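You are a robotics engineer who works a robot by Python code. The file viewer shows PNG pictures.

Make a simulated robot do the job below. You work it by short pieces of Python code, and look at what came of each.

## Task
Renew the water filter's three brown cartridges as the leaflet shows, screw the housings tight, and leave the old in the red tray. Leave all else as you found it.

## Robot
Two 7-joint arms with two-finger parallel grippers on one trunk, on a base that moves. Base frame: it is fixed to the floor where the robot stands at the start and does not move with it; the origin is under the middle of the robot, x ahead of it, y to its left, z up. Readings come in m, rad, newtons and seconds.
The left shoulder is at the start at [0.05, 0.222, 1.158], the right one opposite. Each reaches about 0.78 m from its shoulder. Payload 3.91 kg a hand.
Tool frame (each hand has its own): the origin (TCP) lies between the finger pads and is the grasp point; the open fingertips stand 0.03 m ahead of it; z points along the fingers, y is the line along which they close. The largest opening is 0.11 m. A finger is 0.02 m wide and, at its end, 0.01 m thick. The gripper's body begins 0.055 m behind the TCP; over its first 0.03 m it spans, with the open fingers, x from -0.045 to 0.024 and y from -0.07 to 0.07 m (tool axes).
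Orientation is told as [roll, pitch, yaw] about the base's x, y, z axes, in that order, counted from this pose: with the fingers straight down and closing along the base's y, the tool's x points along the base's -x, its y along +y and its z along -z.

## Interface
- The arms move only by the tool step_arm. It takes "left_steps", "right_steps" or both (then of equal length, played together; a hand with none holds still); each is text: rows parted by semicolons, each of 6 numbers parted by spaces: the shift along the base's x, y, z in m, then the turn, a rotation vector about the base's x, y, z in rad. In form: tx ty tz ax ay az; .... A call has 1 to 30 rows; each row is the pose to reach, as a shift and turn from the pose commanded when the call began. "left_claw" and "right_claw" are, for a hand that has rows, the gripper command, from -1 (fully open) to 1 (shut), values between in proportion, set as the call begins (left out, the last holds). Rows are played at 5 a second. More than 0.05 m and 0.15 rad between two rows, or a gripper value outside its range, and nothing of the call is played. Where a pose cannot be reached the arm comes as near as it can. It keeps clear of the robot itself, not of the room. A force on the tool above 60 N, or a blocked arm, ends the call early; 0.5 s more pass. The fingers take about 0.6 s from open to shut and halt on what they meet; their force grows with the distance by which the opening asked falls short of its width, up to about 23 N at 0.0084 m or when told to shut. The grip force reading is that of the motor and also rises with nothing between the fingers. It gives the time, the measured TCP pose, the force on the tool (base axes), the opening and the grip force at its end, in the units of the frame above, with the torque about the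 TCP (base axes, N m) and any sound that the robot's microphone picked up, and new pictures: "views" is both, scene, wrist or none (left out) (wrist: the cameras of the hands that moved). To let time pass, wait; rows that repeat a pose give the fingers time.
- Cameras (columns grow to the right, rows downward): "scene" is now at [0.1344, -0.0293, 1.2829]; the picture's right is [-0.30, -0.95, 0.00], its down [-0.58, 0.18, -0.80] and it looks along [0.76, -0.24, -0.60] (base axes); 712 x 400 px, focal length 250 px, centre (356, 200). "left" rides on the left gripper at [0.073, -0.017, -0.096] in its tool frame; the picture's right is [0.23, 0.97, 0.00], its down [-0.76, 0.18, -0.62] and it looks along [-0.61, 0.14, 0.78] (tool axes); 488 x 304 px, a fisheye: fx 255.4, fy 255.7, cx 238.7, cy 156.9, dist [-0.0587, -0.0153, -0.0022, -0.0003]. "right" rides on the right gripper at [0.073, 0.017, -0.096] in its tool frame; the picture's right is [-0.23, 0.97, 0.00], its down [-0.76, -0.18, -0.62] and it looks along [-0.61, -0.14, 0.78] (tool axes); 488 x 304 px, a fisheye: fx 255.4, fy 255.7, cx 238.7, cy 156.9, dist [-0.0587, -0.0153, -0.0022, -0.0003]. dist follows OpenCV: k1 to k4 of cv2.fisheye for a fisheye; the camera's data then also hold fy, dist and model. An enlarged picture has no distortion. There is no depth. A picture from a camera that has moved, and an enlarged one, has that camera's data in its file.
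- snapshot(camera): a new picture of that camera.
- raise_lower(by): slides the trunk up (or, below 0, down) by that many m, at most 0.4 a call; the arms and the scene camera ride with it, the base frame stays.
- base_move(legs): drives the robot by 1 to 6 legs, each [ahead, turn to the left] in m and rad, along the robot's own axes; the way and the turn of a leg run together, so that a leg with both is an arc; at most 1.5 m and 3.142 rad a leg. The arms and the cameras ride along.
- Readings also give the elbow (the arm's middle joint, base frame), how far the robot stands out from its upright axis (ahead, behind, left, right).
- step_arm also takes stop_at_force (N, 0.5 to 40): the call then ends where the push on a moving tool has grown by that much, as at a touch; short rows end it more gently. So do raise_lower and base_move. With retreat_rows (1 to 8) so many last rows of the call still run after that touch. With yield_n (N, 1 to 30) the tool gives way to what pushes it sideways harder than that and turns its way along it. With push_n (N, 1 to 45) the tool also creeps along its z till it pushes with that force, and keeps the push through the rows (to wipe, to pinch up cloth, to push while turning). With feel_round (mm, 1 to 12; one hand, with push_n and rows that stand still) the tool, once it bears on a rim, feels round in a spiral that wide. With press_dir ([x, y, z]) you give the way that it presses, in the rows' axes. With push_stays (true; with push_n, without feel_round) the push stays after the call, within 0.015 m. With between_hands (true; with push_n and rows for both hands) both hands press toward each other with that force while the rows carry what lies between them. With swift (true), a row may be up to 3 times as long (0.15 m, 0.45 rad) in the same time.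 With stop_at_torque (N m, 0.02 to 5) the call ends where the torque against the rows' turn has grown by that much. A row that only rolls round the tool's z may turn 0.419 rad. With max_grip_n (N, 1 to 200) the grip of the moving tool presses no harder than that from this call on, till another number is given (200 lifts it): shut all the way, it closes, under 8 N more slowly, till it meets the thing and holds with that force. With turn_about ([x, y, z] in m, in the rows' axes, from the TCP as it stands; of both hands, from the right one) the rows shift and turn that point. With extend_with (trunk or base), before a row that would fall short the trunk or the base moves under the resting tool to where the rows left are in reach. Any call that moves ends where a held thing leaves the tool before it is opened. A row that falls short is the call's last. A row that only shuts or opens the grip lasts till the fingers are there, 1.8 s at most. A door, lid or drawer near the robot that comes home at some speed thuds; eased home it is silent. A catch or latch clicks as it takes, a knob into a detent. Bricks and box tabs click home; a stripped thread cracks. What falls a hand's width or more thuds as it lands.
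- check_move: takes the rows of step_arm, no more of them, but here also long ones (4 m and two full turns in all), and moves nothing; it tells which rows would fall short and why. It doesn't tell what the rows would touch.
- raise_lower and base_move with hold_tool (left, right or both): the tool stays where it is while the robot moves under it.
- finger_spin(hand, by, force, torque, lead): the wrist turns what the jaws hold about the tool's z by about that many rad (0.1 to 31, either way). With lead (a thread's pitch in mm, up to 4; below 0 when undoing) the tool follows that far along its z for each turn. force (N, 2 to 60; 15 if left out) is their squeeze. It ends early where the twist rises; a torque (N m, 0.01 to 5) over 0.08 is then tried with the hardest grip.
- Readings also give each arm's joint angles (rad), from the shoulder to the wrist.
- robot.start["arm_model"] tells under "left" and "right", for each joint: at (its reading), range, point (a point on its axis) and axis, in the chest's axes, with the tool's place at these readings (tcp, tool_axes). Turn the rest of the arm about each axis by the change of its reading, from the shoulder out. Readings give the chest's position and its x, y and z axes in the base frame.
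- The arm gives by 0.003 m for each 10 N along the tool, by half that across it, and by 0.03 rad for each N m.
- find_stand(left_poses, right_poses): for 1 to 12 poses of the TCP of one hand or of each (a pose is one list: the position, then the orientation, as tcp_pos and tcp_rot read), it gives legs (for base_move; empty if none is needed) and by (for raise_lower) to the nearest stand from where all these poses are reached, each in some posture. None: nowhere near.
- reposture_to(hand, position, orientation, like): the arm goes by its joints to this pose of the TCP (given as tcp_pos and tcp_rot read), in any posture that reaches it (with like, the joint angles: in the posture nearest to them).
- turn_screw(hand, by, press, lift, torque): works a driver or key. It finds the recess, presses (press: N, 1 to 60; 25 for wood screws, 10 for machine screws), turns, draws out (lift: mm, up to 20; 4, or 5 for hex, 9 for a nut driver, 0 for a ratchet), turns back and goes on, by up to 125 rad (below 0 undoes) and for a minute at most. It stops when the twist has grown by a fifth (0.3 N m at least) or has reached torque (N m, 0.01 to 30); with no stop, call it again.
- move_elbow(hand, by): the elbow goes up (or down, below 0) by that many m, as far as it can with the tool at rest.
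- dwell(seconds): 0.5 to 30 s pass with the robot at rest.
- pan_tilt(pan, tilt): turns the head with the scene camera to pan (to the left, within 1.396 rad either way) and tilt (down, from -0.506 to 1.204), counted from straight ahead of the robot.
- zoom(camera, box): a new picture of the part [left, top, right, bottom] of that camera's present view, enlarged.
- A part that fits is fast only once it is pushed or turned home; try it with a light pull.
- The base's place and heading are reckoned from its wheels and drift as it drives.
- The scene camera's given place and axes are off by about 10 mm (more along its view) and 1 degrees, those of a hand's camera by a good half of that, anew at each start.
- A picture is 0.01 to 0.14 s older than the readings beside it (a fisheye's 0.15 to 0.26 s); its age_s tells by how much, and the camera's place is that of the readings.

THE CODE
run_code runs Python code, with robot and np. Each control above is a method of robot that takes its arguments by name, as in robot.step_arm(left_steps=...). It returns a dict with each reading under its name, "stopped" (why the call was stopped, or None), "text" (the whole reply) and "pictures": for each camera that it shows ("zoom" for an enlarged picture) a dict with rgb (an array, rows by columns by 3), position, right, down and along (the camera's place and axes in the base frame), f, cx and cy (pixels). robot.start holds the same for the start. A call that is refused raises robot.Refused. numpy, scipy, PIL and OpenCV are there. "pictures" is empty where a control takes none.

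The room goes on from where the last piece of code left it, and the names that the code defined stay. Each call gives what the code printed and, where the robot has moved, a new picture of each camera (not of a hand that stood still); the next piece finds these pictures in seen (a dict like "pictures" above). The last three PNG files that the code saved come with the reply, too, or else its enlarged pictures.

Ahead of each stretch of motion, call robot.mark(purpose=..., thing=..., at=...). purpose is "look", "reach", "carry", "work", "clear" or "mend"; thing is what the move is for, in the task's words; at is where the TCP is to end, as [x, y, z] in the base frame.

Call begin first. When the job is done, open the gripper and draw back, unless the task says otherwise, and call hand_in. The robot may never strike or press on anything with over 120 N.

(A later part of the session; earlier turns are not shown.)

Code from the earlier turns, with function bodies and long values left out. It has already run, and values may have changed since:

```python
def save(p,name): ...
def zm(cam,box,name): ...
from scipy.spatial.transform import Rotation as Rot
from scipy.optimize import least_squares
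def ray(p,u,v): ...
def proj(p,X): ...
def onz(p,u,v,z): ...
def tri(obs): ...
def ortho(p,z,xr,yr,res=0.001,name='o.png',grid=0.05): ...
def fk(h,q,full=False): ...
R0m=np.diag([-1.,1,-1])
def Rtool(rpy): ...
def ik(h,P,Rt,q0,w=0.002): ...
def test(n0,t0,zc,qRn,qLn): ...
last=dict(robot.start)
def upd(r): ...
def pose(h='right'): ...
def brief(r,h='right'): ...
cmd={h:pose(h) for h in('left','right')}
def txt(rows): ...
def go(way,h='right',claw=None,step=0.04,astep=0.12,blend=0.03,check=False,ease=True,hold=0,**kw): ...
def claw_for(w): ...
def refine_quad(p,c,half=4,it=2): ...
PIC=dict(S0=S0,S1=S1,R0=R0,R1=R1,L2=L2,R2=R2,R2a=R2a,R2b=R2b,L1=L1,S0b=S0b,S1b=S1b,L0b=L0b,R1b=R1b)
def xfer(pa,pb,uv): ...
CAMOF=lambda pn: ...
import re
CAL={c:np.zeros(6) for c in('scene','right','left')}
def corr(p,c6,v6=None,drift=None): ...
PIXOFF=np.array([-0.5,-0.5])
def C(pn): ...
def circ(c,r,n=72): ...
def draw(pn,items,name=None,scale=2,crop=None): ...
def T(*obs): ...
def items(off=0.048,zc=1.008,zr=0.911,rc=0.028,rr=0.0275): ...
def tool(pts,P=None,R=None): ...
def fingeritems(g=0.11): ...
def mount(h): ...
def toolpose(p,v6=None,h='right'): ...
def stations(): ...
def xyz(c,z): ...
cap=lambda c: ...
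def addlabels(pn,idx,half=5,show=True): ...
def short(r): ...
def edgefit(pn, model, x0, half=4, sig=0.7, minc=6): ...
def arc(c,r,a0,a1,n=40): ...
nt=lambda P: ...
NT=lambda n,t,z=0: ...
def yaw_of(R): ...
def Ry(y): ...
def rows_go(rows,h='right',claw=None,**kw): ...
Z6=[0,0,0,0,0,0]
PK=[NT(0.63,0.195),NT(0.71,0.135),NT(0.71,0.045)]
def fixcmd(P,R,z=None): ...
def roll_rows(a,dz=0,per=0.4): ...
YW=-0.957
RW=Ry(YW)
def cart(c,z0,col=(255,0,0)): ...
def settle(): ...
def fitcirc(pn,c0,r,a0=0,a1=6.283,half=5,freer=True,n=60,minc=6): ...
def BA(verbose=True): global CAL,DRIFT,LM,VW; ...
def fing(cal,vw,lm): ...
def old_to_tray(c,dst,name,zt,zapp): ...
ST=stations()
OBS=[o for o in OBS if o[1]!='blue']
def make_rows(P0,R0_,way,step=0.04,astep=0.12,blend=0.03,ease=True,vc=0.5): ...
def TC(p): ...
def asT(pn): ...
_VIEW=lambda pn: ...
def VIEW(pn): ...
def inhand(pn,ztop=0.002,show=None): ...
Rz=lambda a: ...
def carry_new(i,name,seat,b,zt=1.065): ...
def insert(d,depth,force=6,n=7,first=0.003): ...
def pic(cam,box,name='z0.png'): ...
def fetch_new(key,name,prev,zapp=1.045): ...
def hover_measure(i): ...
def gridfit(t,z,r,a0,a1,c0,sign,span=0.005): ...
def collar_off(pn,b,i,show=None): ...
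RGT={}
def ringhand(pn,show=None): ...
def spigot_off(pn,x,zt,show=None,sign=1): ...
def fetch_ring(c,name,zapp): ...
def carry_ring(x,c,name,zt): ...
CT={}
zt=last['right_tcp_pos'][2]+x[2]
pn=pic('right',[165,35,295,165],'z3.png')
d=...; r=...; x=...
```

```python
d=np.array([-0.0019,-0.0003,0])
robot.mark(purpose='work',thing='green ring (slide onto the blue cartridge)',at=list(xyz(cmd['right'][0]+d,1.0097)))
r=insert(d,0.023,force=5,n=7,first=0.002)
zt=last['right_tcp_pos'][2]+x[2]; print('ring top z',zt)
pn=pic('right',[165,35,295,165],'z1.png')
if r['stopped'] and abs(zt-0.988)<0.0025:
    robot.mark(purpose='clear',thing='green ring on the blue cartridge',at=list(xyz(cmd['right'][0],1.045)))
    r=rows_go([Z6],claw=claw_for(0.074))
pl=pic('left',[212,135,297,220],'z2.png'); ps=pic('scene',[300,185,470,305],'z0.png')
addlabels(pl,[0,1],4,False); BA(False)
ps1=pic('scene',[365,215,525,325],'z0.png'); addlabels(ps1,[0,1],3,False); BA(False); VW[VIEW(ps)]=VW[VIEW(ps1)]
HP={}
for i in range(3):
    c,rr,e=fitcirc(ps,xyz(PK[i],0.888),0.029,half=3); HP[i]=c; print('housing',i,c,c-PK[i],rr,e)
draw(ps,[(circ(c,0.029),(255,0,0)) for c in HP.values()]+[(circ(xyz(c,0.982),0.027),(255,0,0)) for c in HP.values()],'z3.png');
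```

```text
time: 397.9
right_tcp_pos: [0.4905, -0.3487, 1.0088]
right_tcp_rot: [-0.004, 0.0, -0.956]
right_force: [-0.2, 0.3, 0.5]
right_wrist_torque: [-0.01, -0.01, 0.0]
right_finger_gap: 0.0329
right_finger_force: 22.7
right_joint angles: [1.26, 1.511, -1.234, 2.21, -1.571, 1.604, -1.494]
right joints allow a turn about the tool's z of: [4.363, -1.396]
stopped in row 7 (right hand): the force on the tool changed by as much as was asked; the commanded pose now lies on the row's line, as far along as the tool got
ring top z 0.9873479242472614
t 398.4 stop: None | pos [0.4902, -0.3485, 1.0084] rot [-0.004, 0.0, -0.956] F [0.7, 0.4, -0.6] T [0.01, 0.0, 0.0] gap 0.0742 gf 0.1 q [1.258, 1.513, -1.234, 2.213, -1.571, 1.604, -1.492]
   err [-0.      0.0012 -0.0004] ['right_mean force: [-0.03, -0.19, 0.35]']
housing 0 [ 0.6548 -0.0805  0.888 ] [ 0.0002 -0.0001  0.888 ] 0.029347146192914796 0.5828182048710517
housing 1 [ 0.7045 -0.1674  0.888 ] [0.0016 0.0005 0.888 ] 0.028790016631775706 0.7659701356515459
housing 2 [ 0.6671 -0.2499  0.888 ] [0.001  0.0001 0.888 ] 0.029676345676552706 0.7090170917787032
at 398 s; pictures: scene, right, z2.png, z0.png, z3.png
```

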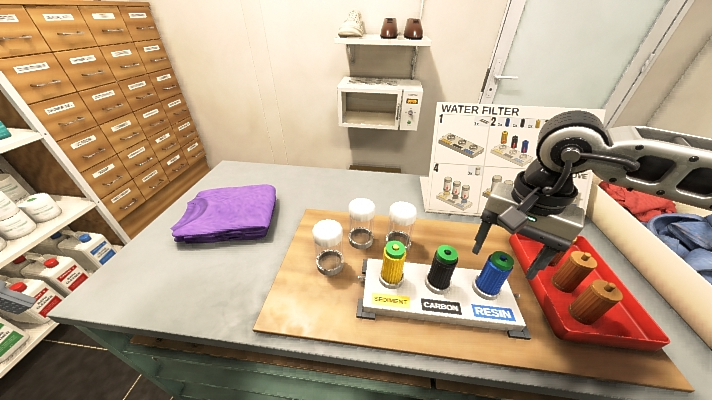

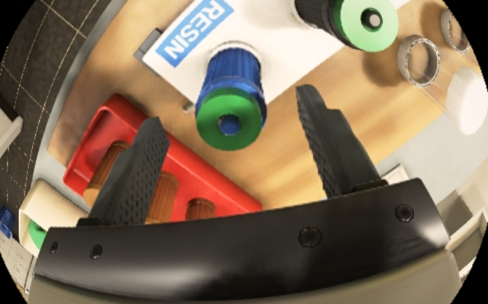

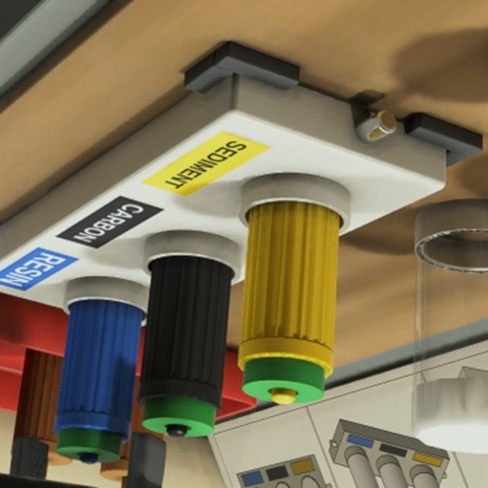

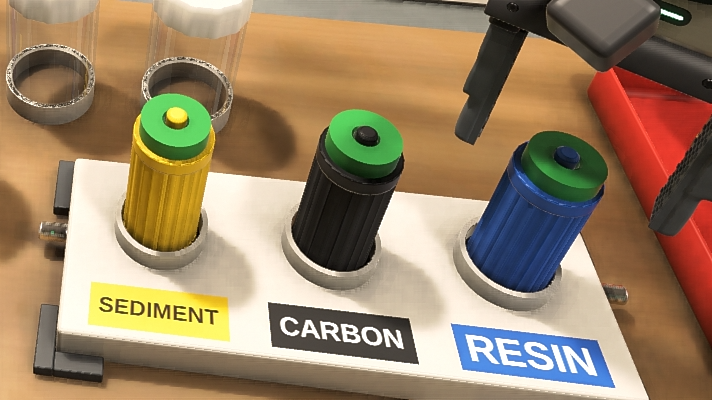

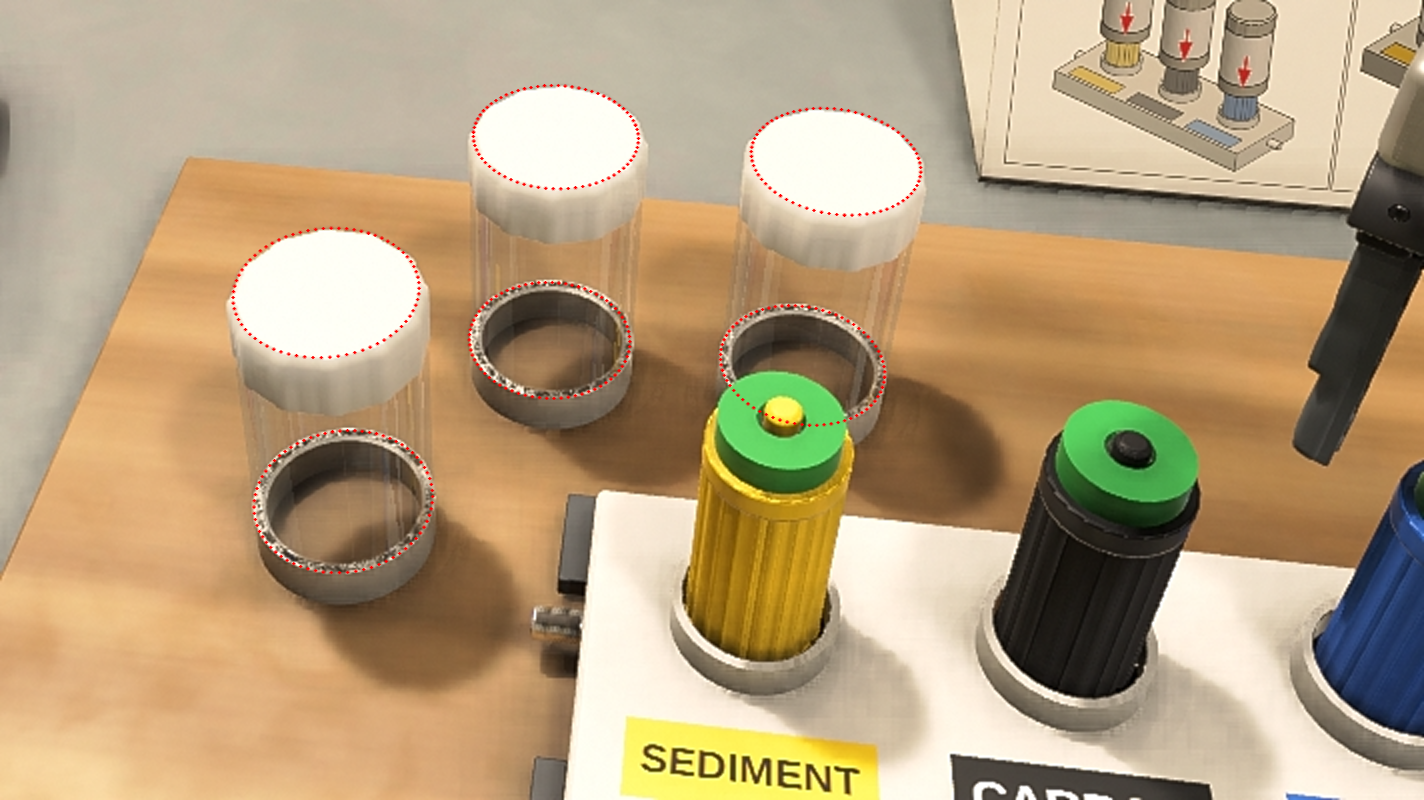

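```python
ZH=0.973
def househand(pn,ztcp_rel,show=None):
    # housing's lower outer edge in the tool frame; ztcp_rel = its height relative to the TCP
    t=asT(pn)
    x=gridfit(t,ztcp_rel+0.016,0.029,np.pi-1.2,np.pi+1.2,[0,0],1,span=0.004) if False else np.zeros(2)
    y=gridfit(t,ztcp_rel,0.029,np.pi-1.25,np.pi+1.25,x,1,span=0.004)
    y,e=edgefit(t,lambda y:arc([y[0],y[1],ztcp_rel],0.029,np.pi-1.25,np.pi+1.25,50),y,half=2.5,minc=3)
    if show: draw(t,[(circ([y[0],y[1],ztcp_rel],0.029),(255,0,0)),(circ([y[0],y[1],ztcp_rel+0.016],0.029),(0,255,0)),(circ([y[0],y[1],ztcp_rel+0.016],0.0252),(0,255,255))],show)
    print('housing bottom',y,round(e,2)); return np.r_[y,ztcp_rel]
def fetch_housing(i,name,zapp=1.052):
    P=cmd['right'][0]; c=HP[i]
    robot.mark(purpose='reach',thing=name+' housing',at=list(xyz(c,ZH)))
    way=[(xyz(P,zapp),cmd['right'][1]),(xyz(c,zapp),RW),(xyz(c,1.028),RW)]
    assert 'every row' in go(way,check=True,blend=0.015,astep=0.14)
    r=go(way,blend=0.015,astep=0.14,claw=claw_for(0.076)); assert not r['stopped']
    pn=pic('right',[140,0,330,190]); c2,rr,e=fitcirc(pn,xyz(c,0.888),0.029,a0=np.pi+YW-1.3,a1=np.pi+YW+1.3,half=5,freer=False); print('seen at',c2-xyz(c,0.888),e)
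    draw(pn,[(circ(xyz(c,0.888),0.029),(255,0,0)),(circ(xyz(c,0.982),0.027),(255,0,0))],'z1.png',scale=1)
    return c2
c2=fetch_housing(2,'RESIN')
```

```text
10 every row is in reach
t 400.8 stop: None | pos [0.6674, -0.2484, 1.0283] rot [-0.005, 0.0, -0.956] F [-1.2, -0.2, 0.5] T [0.01, -0.01, -0.01] gap 0.076 gf 0.0 q [1.408, 0.787, -1.255, 1.538, -1.693, 1.77, -1.468]
   err [0.0003 0.0015 0.0003]
seen at [0.0002 0.001  0.    ] 0.3412176109925445
at 401 s; pictures: scene, right, z0.png, z1.png
```

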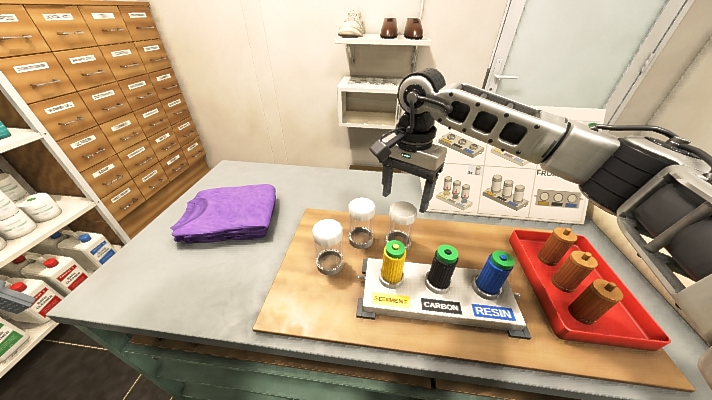

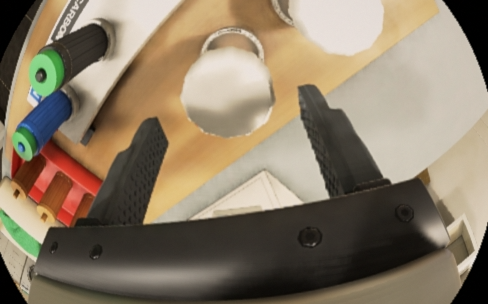

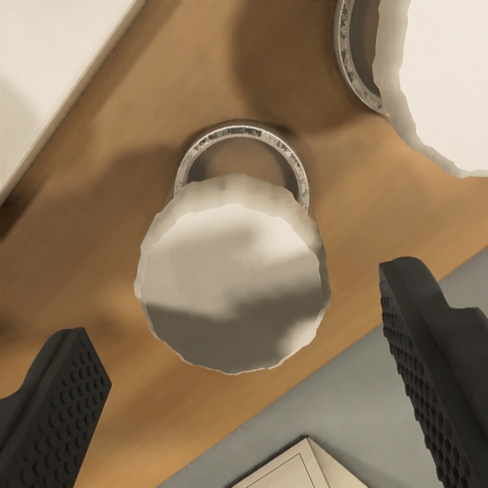

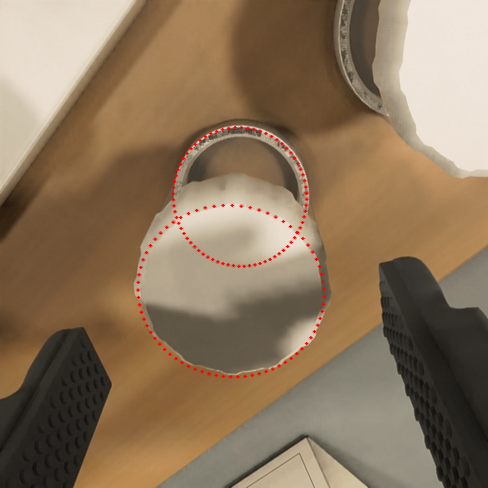

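```python
P,R=cmd['right']; cmd['right']=(P+[0.0002,0.0010,0],Rtool([-0.0045,0,-0.956]))
def grip_housing(c):
    r=go([(xyz(c,ZH),RW)],step=0.03); assert not r['stopped']
    r=rows_go([Z6],claw=1); assert abs(r['right_finger_gap']-0.0585)<0.002
    pn=pic('right',[170,10,300,140]); zt=(toolpose(PIC[pn])[0][2]+last['right_tcp_pos'][2]+cmd['right'][0][2])/3
    t=asT(pn); zr=0.872-zt
    y,e=edgefit(t,lambda y:arc([y[0],y[1],zr+0.016],0.0252,np.pi-1.2,np.pi+1.2,50),gridfit(t,zr+0.016,0.0252,np.pi-1.2,np.pi+1.2,[0,0],1,span=0.004),half=2.5)
    y2,e2=edgefit(t,lambda y:arc([y[0],y[1],zr],0.029,np.pi-1.2,np.pi+1.2,50),y,half=3,minc=3)
    print('inner top',y,e,'outer bottom',y2,e2,'zr',zr)
    draw(t,[(circ([y2[0],y2[1],zr],0.029),(255,0,0)),(circ([y[0],y[1],zr+0.016],0.029),(0,255,0)),(circ([y[0],y[1],zr+0.016],0.0252),(0,255,255))],'z1.png')
    return np.r_[y2,zr],pn
hb,pnh=grip_housing(HP[2]+[0,0.0005,0])
```

```text
t 402.1 stop: None | pos [0.6663, -0.25, 0.9736] rot [0.004, 0.005, -0.954] F [0.3, -0.1, 0.1] T [0.01, -0.01, -0.02] gap 0.076 gf 0.1 q [1.309, 0.801, -1.288, 1.541, -1.751, 1.653, -1.48]
   err [-0.0008 -0.0006  0.0006]
t 403.0 stop: None | pos [0.6665, -0.2499, 0.9737] rot [0.005, 0.005, -0.954] F [-0.4, 0.4, 0.1] T [0.02, 0.02, -0.03] gap 0.0583 gf 23.1 q [1.309, 0.801, -1.288, 1.543, -1.751, 1.653, -1.482]
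   err [-0.0006 -0.0005  0.0007] ['right_mean force: [-0.28, -0.46, -0.02]']
inner top [-0.0004 -0.0002] 0.10721509593621355 outer bottom [-0.0004 -0.0006] 0.8380824542402284 zr -0.10155610469907228
at 403 s; pictures: scene, right, z0.png, z1.png
```

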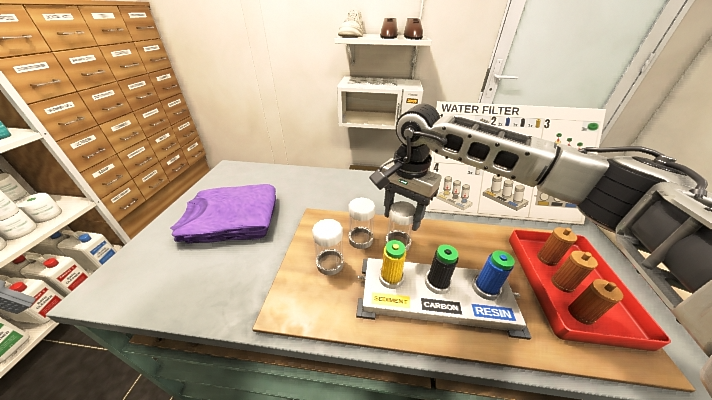

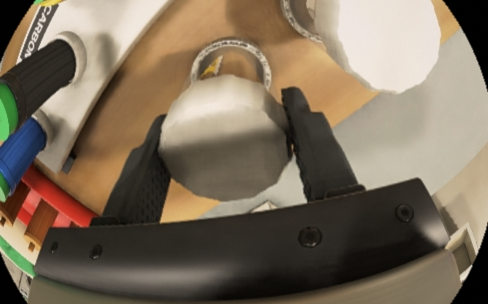

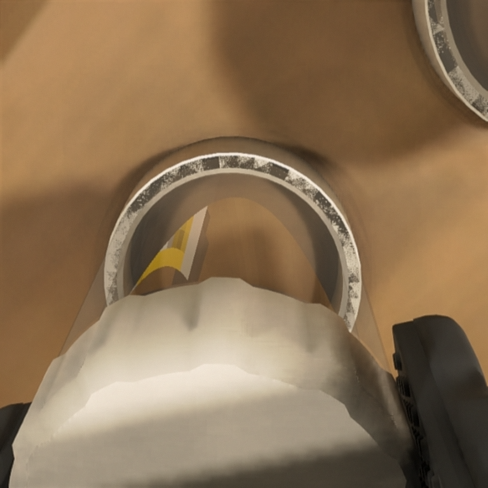

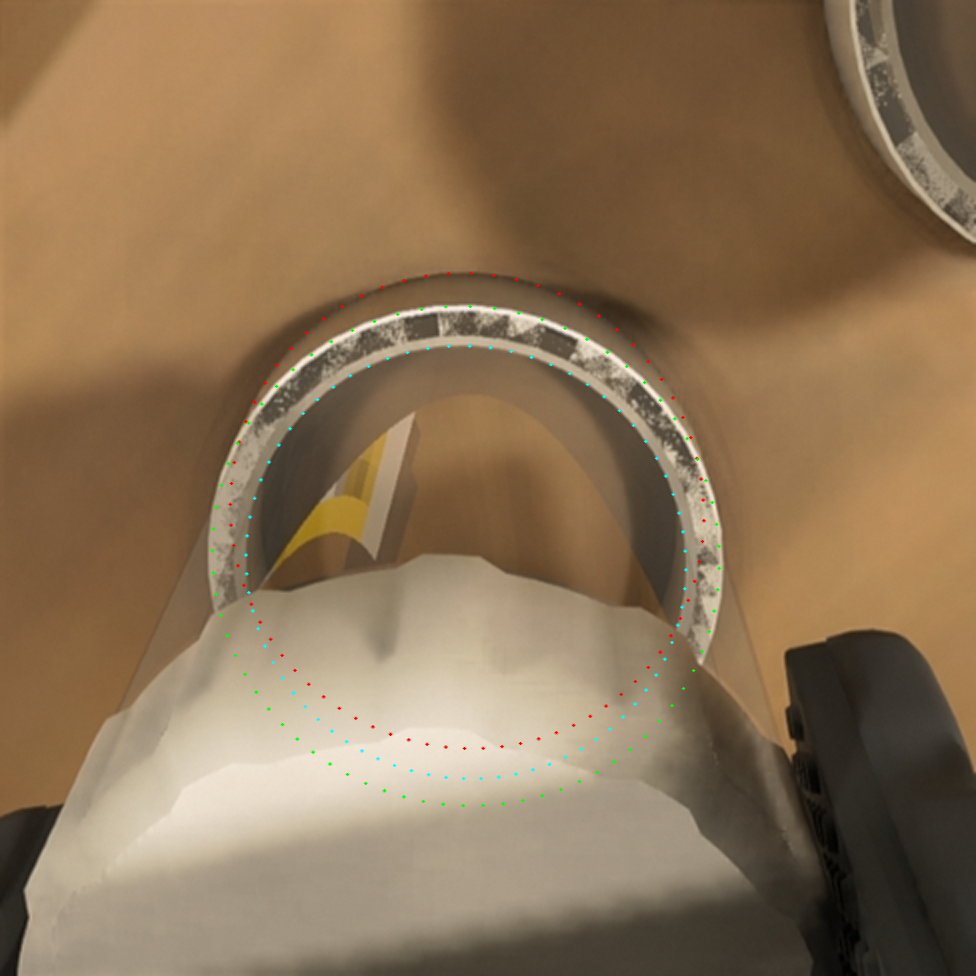

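```python
def station_in_tool(pn,i,labs,zt,show=None):
    # fit the filter's place in the tool frame from label corners
    p=C(pn); obs=[]
    for l in labs:
        X=np.array([LM['lab%d%d'%(l,j)] for j in range(4)]); c=proj(p,X)+PIXOFF
        cc=refine_quad(PIC[pn],c,half=7); cc=refine_quad(PIC[pn],cc,half=3); obs.append((X,cc))
    X=np.concatenate([o[0] for o in obs])-ST[i]; uv=np.concatenate([o[1] for o in obs]); pt=C(asT(pn))
    Rm=Rtool(last['right_tcp_rot'])@R0m.T
    def res(x):
        Y=X@(Rot.from_rotvec(x[3:]).as_matrix()@Rm.T).T+x[:3]
        return np.r_[(proj(pt,Y)+PIXOFF-uv).ravel()/0.4,x[3:]/0.002,(x[2]-(0.8983-zt))/0.0007]
    s=least_squares(res,[0,0,0.8983-zt,0,0,0],x_scale=0.001)
    print('station in tool',s.x,'rms',np.sqrt(np.mean(s.fun**2)).round(2)); return s.x[:3]
def house_measure(i,zr,show='z1.png'):
    pn=pic('right',[170,10,300,140]); pw=pic('right',[110,0,300,150],'z2.png'); t=asT(pn)
    zt=(toolpose(PIC[pn])[0][2]+last['right_tcp_pos'][2]+cmd['right'][0][2])/3
    y,e=edgefit(t,lambda y:arc([y[0],y[1],zr+0.016],0.0252,np.pi-1.2,np.pi+1.2,50),hb[:2],half=3)
    s=station_in_tool(pw,i,[i],zt)
    draw(t,[(circ([y[0],y[1],zr+0.016],0.0252),(0,255,255)),(circ(s+[0,0,0.012],0.0214),(255,0,0))],show)
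    d=Rz(yaw_of(cmd['right'][1]))@np.r_[s[:2]-y,0]
    P=toolpose(PIC[pn])[0]
    print('housing',y,round(e,2),'shift',d,'| by readings',xyz(ST[i],0)-xyz(0.5*(P+pose()[0]),0)-(pose()[1]@R0m.T@np.r_[y,zr])*[1,1,0]); return d
def carry_housing(i,name,hb):
    P,R=cmd['right']; tg=xyz(ST[i],0)-Rz(YW)@xyz(hb,0)
    robot.mark(purpose='carry',thing='%s housing (over the new cartridge)'%name,at=list(xyz(tg,0.907-hb[2])))
    way=[(xyz(P,1.128),R),(xyz(tg,1.128),R),(xyz(tg,0.999-hb[2]),R)]
    assert 'every row' in go(way,check=True,blend=0.018)
    r=go(way,blend=0.018); assert not r['stopped']
    assert np.linalg.norm((pose()[0]-cmd['right'][0])[:2])<0.003
    r=go([(xyz(tg,0.916-hb[2]),R)],step=0.025,hold=1); assert not r['stopped']
hb=np.array([-0.0004,-0.0003,-0.1015])
carry_housing(2,'RESIN',hb)
d=house_measure(2,hb[2])
pl=pic('left',[205,160,250,205],'z3.png')
```

```text
13 every row is in reach
t 406.1 stop: None | pos [0.494, -0.3504, 1.1013] rot [0.004, 0.005, -0.954] F [0.5, 0.0, -0.7] T [-0.02, -0.01, -0.03] gap 0.0583 gf 23.0 q [1.721, 1.461, -1.377, 2.14, -1.361, 1.845, -1.478]
   err [ 0.0008 -0.0005  0.0008]
t 407.5 stop: None | pos [0.4932, -0.3502, 1.0169] rot [0.005, 0.005, -0.954] F [-0.9, -0.4, -0.2] T [-0.01, 0.0, 0.04] gap 0.0583 gf 23.2 q [1.531, 1.513, -1.491, 2.197, -1.545, 1.6, -1.504]
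   err [-0.     -0.0003 -0.0006]
station in tool [-0.0015 -0.0004 -0.1198  0.0007 -0.0001  0.0009] rms 0.68
housing [-0.0004 -0.0002] 0.38 shift [-0.0008  0.0008  0.    ] | by readings [-0.0009 -0.0001  0.    ]
at 407 s; pictures: scene, right, z2.png, z1.png, z3.png
```

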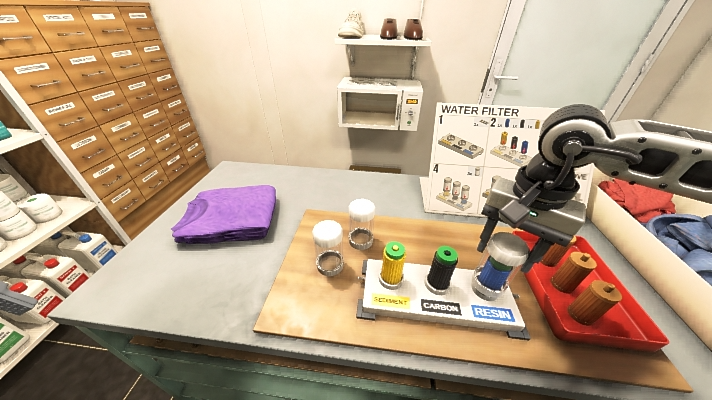

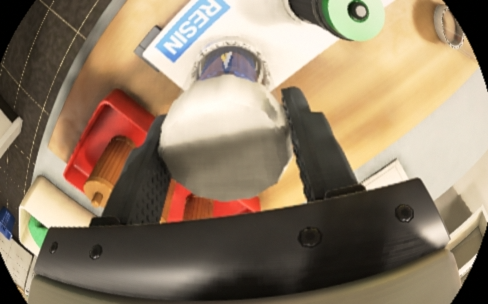

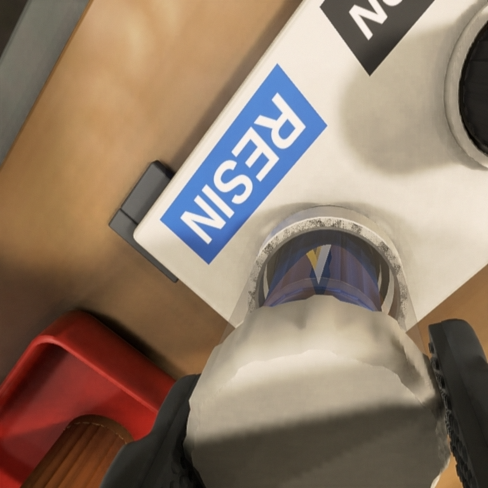

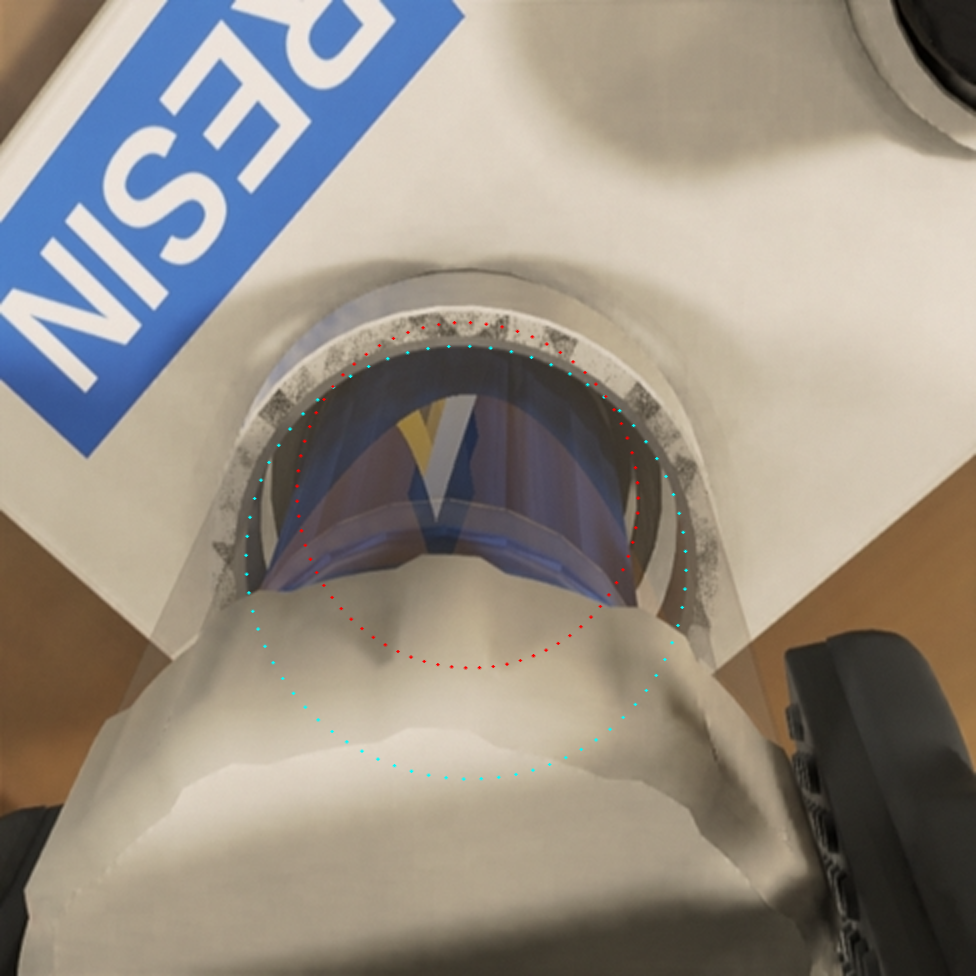

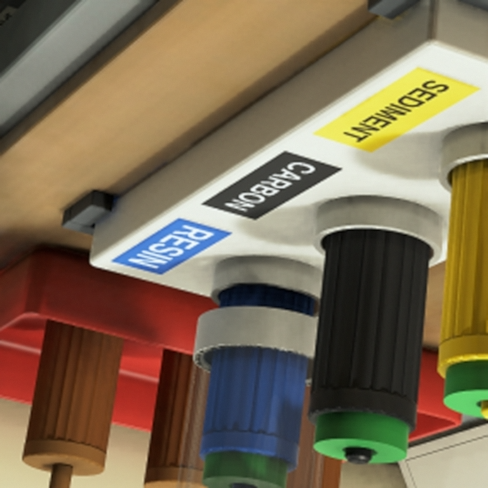

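```python
d=np.array([-0.0008,0.0005,0])
robot.mark(purpose='work',thing='RESIN housing (set on its neck and screw tight)',at=list(xyz(cmd['right'][0]+d,0.9997)))
r=insert(d,0.014,force=4,n=7,first=0.002)
print('bottom z',last['right_tcp_pos'][2]+hb[2])
def house_z(i,z0,a0=-1.0,a1=0.5,name='z1.png'):
    pl=pic('left',[212,135,297,220]); addlabels(pl,[0,1],4,False); BA(False)
    aL=np.arctan2(*(C(pl)['position']-ST[i])[1::-1])
    z,e=edgefit(pl,lambda x:arc(xyz(ST[i],x[0]),0.029,aL+a0,aL+a1),[z0],half=4)
    draw(pl,[(circ(xyz(ST[i],z[0]),0.029),(255,0,0))],name); print('housing lower edge z',z,e); return z[0]
house_z(2,0.9066)
```

```text
time: 409.2
right_tcp_pos: [0.491, -0.35, 1.0093]
right_tcp_rot: [0.005, 0.004, -0.954]
right_force: [-0.2, 0.7, 0.9]
right_wrist_torque: [0.0, -0.04, 0.01]
right_finger_gap: 0.0583
right_finger_force: 23.1
right_joint angles: [1.51, 1.517, -1.503, 2.204, -1.566, 1.574, -1.503]
right joints allow a turn about the tool's z of: [4.363, -1.396]
stopped in row 6 (right hand): the force on the tool changed by as much as was asked; the commanded pose now lies on the row's line, as far along as the tool got
bottom z 0.9078
housing lower edge z [0.907] 0.1841460384436546
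at 409 s; pictures: scene, right, z0.png, z1.png
```

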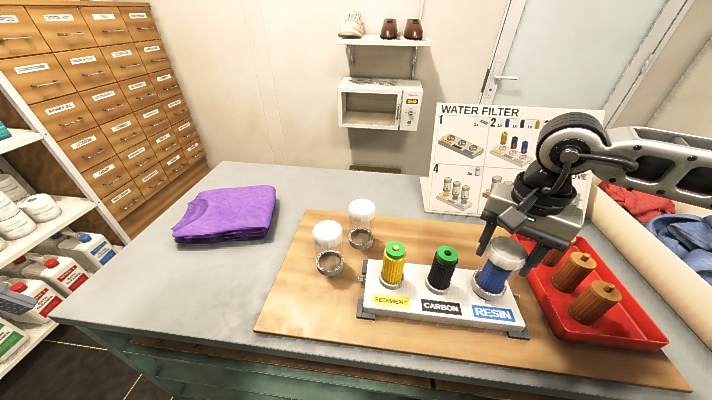

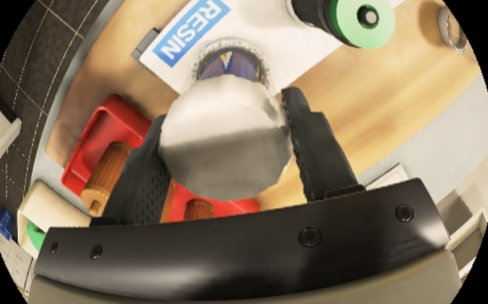

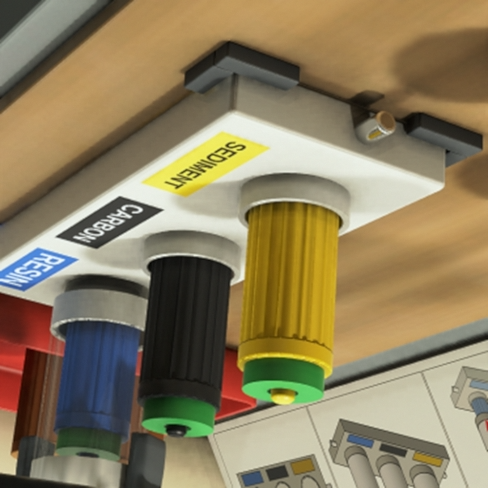

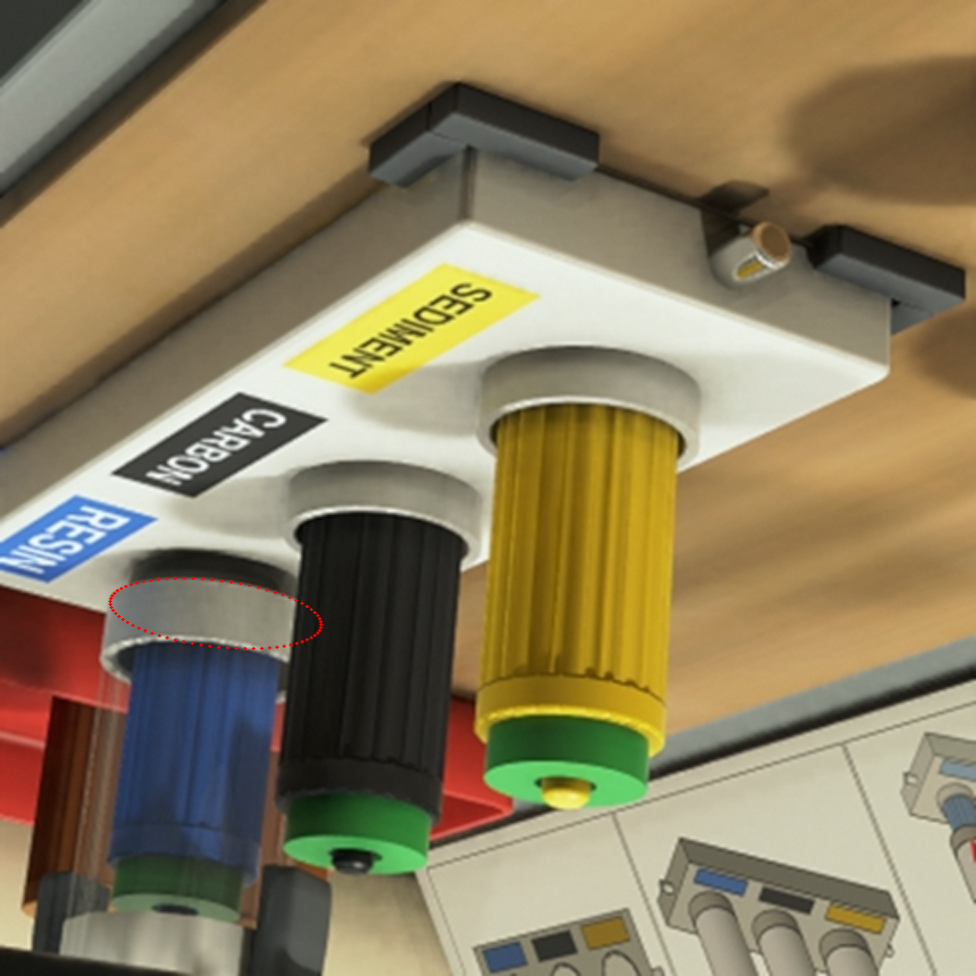

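```python
r=upd(robot.finger_spin(hand='right',by=18.3,force=20,lead=3)); print(r['text'])
house_z(2,0.8985)
```

```text
time: 464.2
left_tcp_pos: [0.4789, 0.2818, 1.0946]
left_tcp_rot: [-0.002, -0.45, -1.697]
left_force: [-0.2, 1.0, 0.1]
left_mean force: [-0.07, -0.01, -0.12]
left_wrist_torque: [0.0, 0.01, 0.02]
left_finger_gap: 0.1101
left_finger_force: 0.0
left_joint angles: [1.258, 1.517, -0.993, 2.162, 2.091, -1.56, -0.997]
left_elbow: [0.2582, 0.5206, 1.1971]
right_tcp_pos: [0.4919, -0.3489, 0.9993]
right_tcp_rot: [0.014, 0.009, 2.721]
right_force: [0.3, -0.3, 0.4]
right_mean force: [0.1, -0.09, -0.14]
right_wrist_torque: [-0.01, -0.02, -0.02]
right_finger_gap: 0.0734
right_finger_force: 0.1
right_joint angles: [0.642, 1.466, -0.628, 2.213, -1.642, 1.644, 1.121]
right_elbow: [0.2602, -0.5149, 1.1715]
trunk travel left (down, up): [-0.439, 0.043]
robot x, y, heading: [0.1685, 0.0012, -0.006]
stands out: [0.407, 0.293, 0.581, 0.583]
chest position: [0.1714, 0.0002, 1.1975]
chest axes: [[1.0, -0.0024, 0.0], [0.0024, 1.0, 0.0], [0.0, 0.0, 1.0]]
head pan, tilt: [-0.302, 0.649]
fingers rolled: 18.291
strokes: 7
housing lower edge z [0.8978] 0.6659878662421844
at 464 s; pictures: scene, right, z0.png, z1.png
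```

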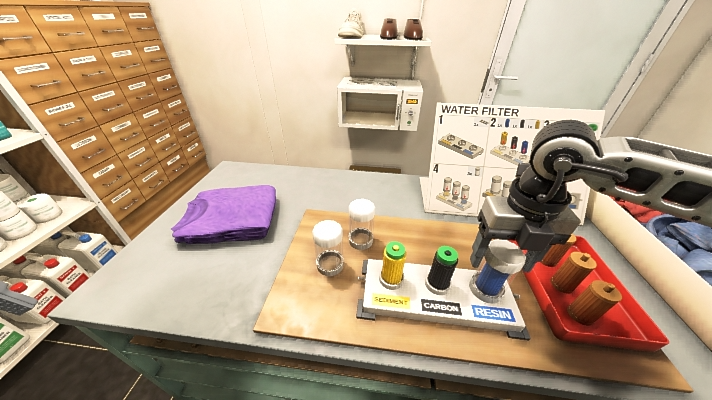

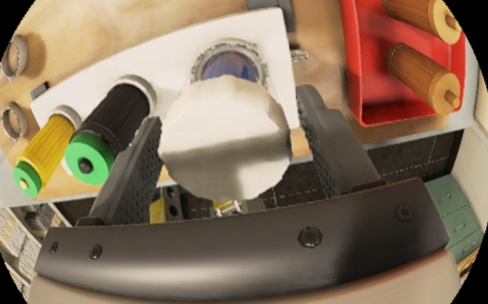

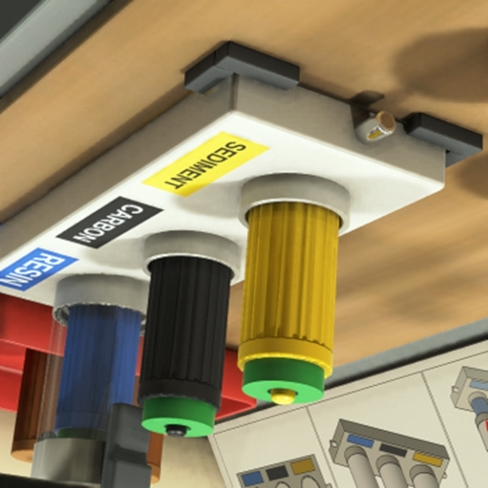

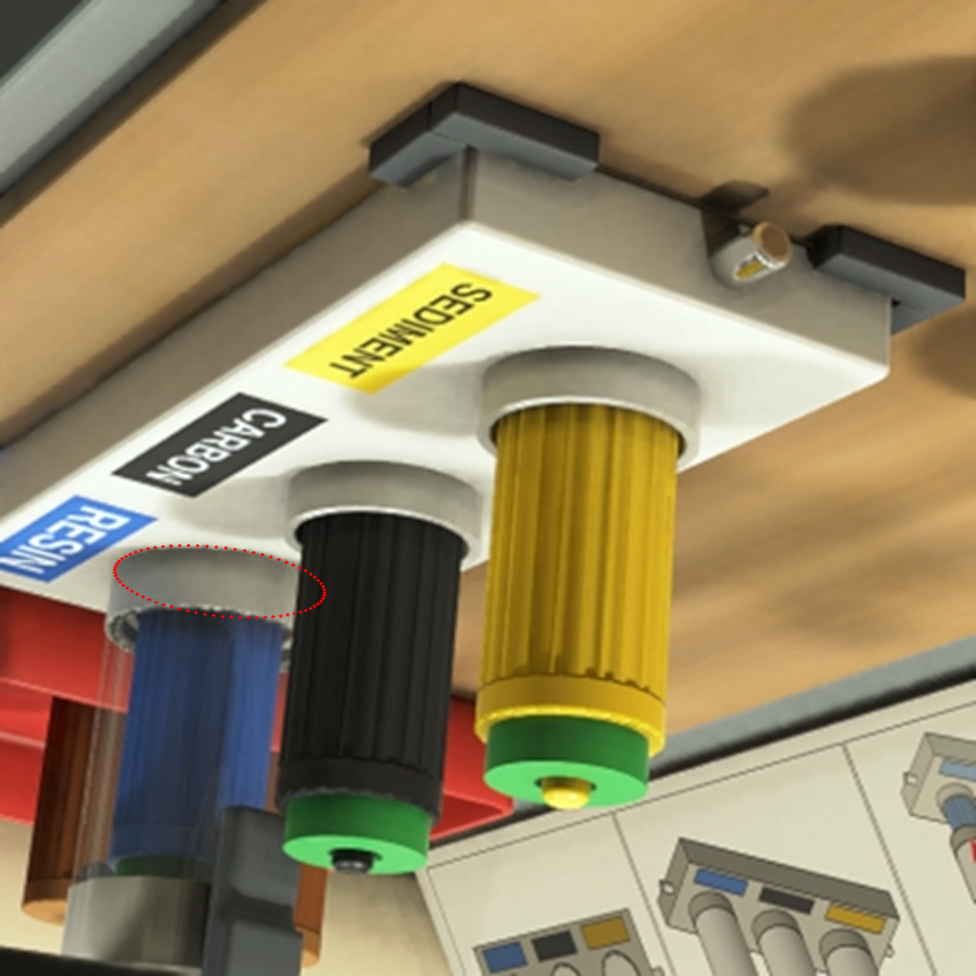

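```python
def square_up(i):
    cmd['right']=pose(); P,R=cmd['right']
    return go([(xyz(ST[i],P[2]),Ry(yaw_of(R)))],ease=False)
r=square_up(2)
r=upd(robot.finger_spin(hand='right',by=3.0,force=20,torque=0.7,lead=3)); short(r)
house_z(2,0.898)
```

```text
t 464.8 stop: None | pos [0.4936, -0.3503, 1.0014] rot [-0.002, -0.001, 2.721] F [0.3, -0.6, 0.7] T [0.01, 0.01, -0.01] gap 0.0734 gf 0.2 q [0.641, 1.475, -0.625, 2.199, -1.62, 1.63, 1.103]
   err [ 0.0008 -0.0005  0.0021]
time: 477.3
right_tcp_pos: [0.4923, -0.3503, 0.9995]
right_tcp_rot: [0.0, 0.002, 2.967]
right_force: [-0.2, 0.2, -0.1]
right_mean force: [0.16, -0.13, -0.09]
right_wrist_torque: [0.0, -0.02, 0.0]
right_finger_gap: 0.0745
right_finger_force: 0.1
right_joint angles: [0.623, 1.468, -0.606, 2.201, -1.627, 1.634, 0.86]
fingers rolled: 0.646
strokes: 2
stopped: the twist at the wrist rose to the torque asked for
housing lower edge z [0.8979] 0.43512169980976034
at 477 s; pictures: scene, right, z0.png, z1.png
```

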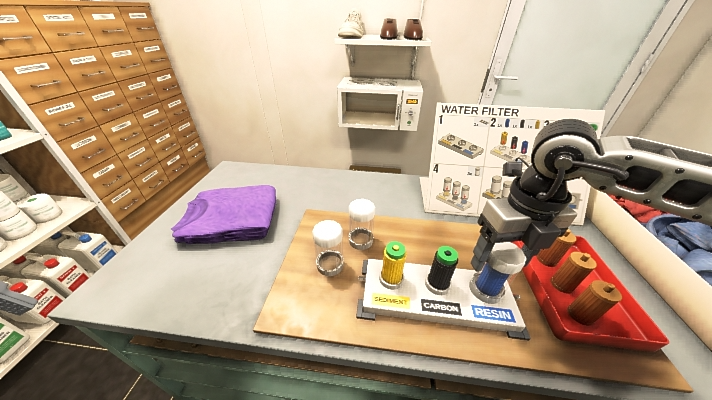

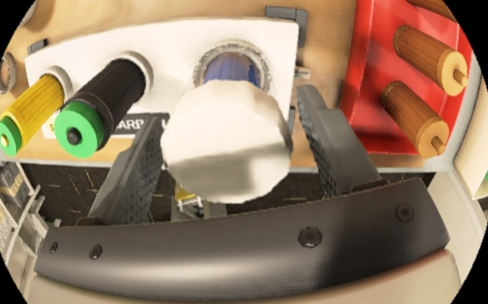

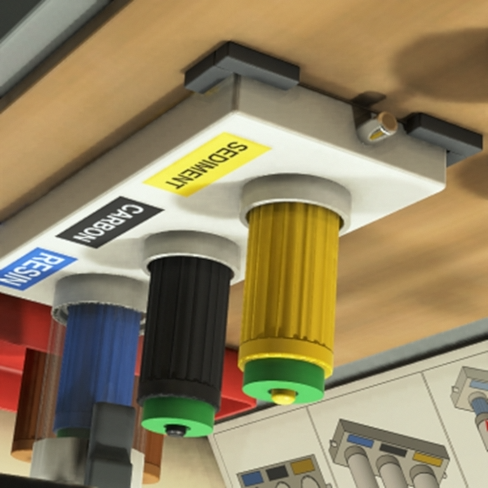

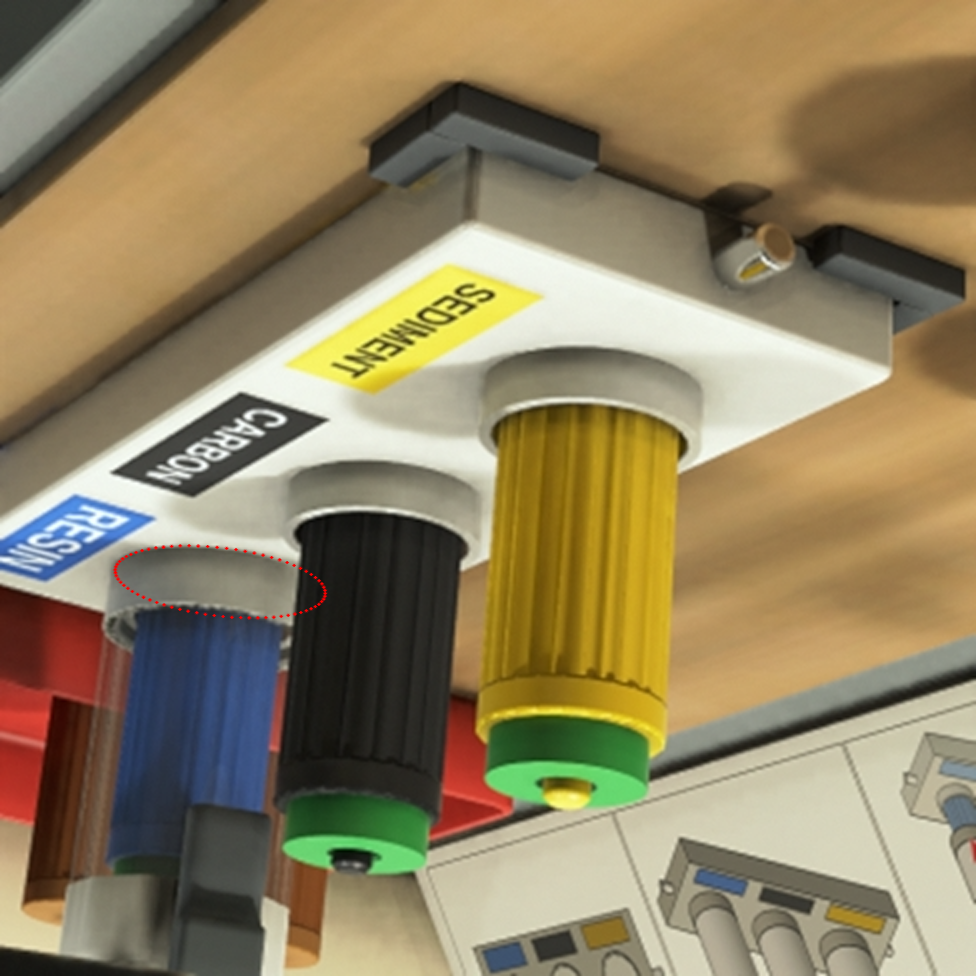

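```python
lastL=max((o[0] for o in OBS if o[0][0]=='L'),key=lambda s:int(re.match(r'L(\d+)',s).group(1))); print(lastL)
OBS=[o for o in OBS if o[0]!=lastL]; BA(False)
F0=LM['_f'].copy()
def setfilter(f):
    global ST
    n=np.array([np.cos(f[3]),np.sin(f[3]),0]); t=np.array([-n[1],n[0],0])
    for i in range(3):
        for j,(a,b) in enumerate([(-1,1),(-1,-1),(1,-1),(1,1)]): LM['lab%d%d'%(i,j)]=f[:3]+t*((1-i)*f[4]+b*f[5]/2)+n*a*f[6]/2
    LM['_f']=f; ST=stations()
def refit_filter(labs=(0,1,2)):
    ps=pic('scene',[355,255,535,345]); pl=pic('left',[205,140,290,200]); D=[]
    for pn,ls in((ps,labs),(pl,(0,1,2))):
        for l in ls:
            c=proj(C(pn),np.array([LM['lab%d%d'%(l,j)] for j in range(4)]))+PIXOFF
            D.append((pn,l,refine_quad(PIC[pn],c,half=5)))
    def res(x):
        f=F0.copy(); f[[0,1,3]]+=x[:3]; setfilter(f); out=[x[3:]/np.array(([.0007]*3+[.0013]*3)*2)]
        for pn,l,cc in D:
            p=corr(PIC[pn],CAL[CAMOF(pn)],x[3:9] if pn==ps else x[9:15])
            out.append((proj(p,np.array([LM['lab%d%d'%(l,j)] for j in range(4)]))+PIXOFF-cc).ravel()/0.5)
        return np.concatenate(out)
    s=least_squares(res,np.zeros(15),x_scale=0.001,loss='soft_l1'); res(s.x); print('filter moved by',s.x[:3],'rms',np.sqrt(np.mean(s.fun**2)).round(2),ST)
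    VW[VIEW(ps)]=s.x[3:9]; VW[VIEW(pl)]=s.x[9:15]; return pl
refit_filter((0,1))
def fetch_housing(i,name,prev,zapp=1.06):
    P,R=cmd['right']; c=HP[i]; y0=yaw_of(R); y0=y0-2*np.pi if y0>1.5 else y0
    robot.mark(purpose='reach',thing=name+' housing',at=list(xyz(c,ZH)))
    way=[(xyz(P,zapp),Ry(y0+0.17*(YW-y0))),(xyz(c,zapp),Ry(y0+0.95*(YW-y0))),(xyz(c,1.028),RW)]
    assert 'every row' in go(way,check=True,blend=0.015,astep=0.145)
    r=go(way,blend=0.015,astep=0.145); assert not r['stopped']
    pn=pic('right',[140,0,330,190]); c2,rr,e=fitcirc(pn,xyz(c,0.888),0.029,a0=np.pi+YW-1.3,a1=np.pi+YW+1.3,half=5,freer=False); print('seen at',c2-xyz(c,0.888),e)
    draw(pn,[(circ(xyz(c,0.888),0.029),(255,0,0)),(circ(xyz(c,0.982),0.027),(255,0,0))],'z1.png',scale=1)
    return c2
cmd['right']=(np.array([0.4925,-0.3501,0.9997]),Rtool([0,0.001,2.967]))
c2=fetch_housing(1,'CARBON','RESIN housing')
```

```text
L139
filter moved by [-0.0001 -0.     -0.0065] rms 0.19 [array([ 0.567 , -0.1862,  0.8984]), array([ 0.5295, -0.268 ,  0.8984]), array([ 0.492 , -0.3499,  0.8984])]
20 every row is in reach
t 481.7 stop: None | pos [0.7048, -0.1675, 1.028] rot [-0.004, -0.002, -0.959] F [0.0, 0.6, 0.7] T [0.01, -0.01, -0.02] gap 0.0745 gf 0.0 q [1.499, 0.522, -1.375, 1.318, -1.672, 1.714, -1.403]
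   err [ 0.0003 -0.0001  0.    ]
seen at [-0.0008 -0.0002  0.    ] 0.6569635455333478
at 482 s; pictures: scene, right, z0.png, z1.png
```

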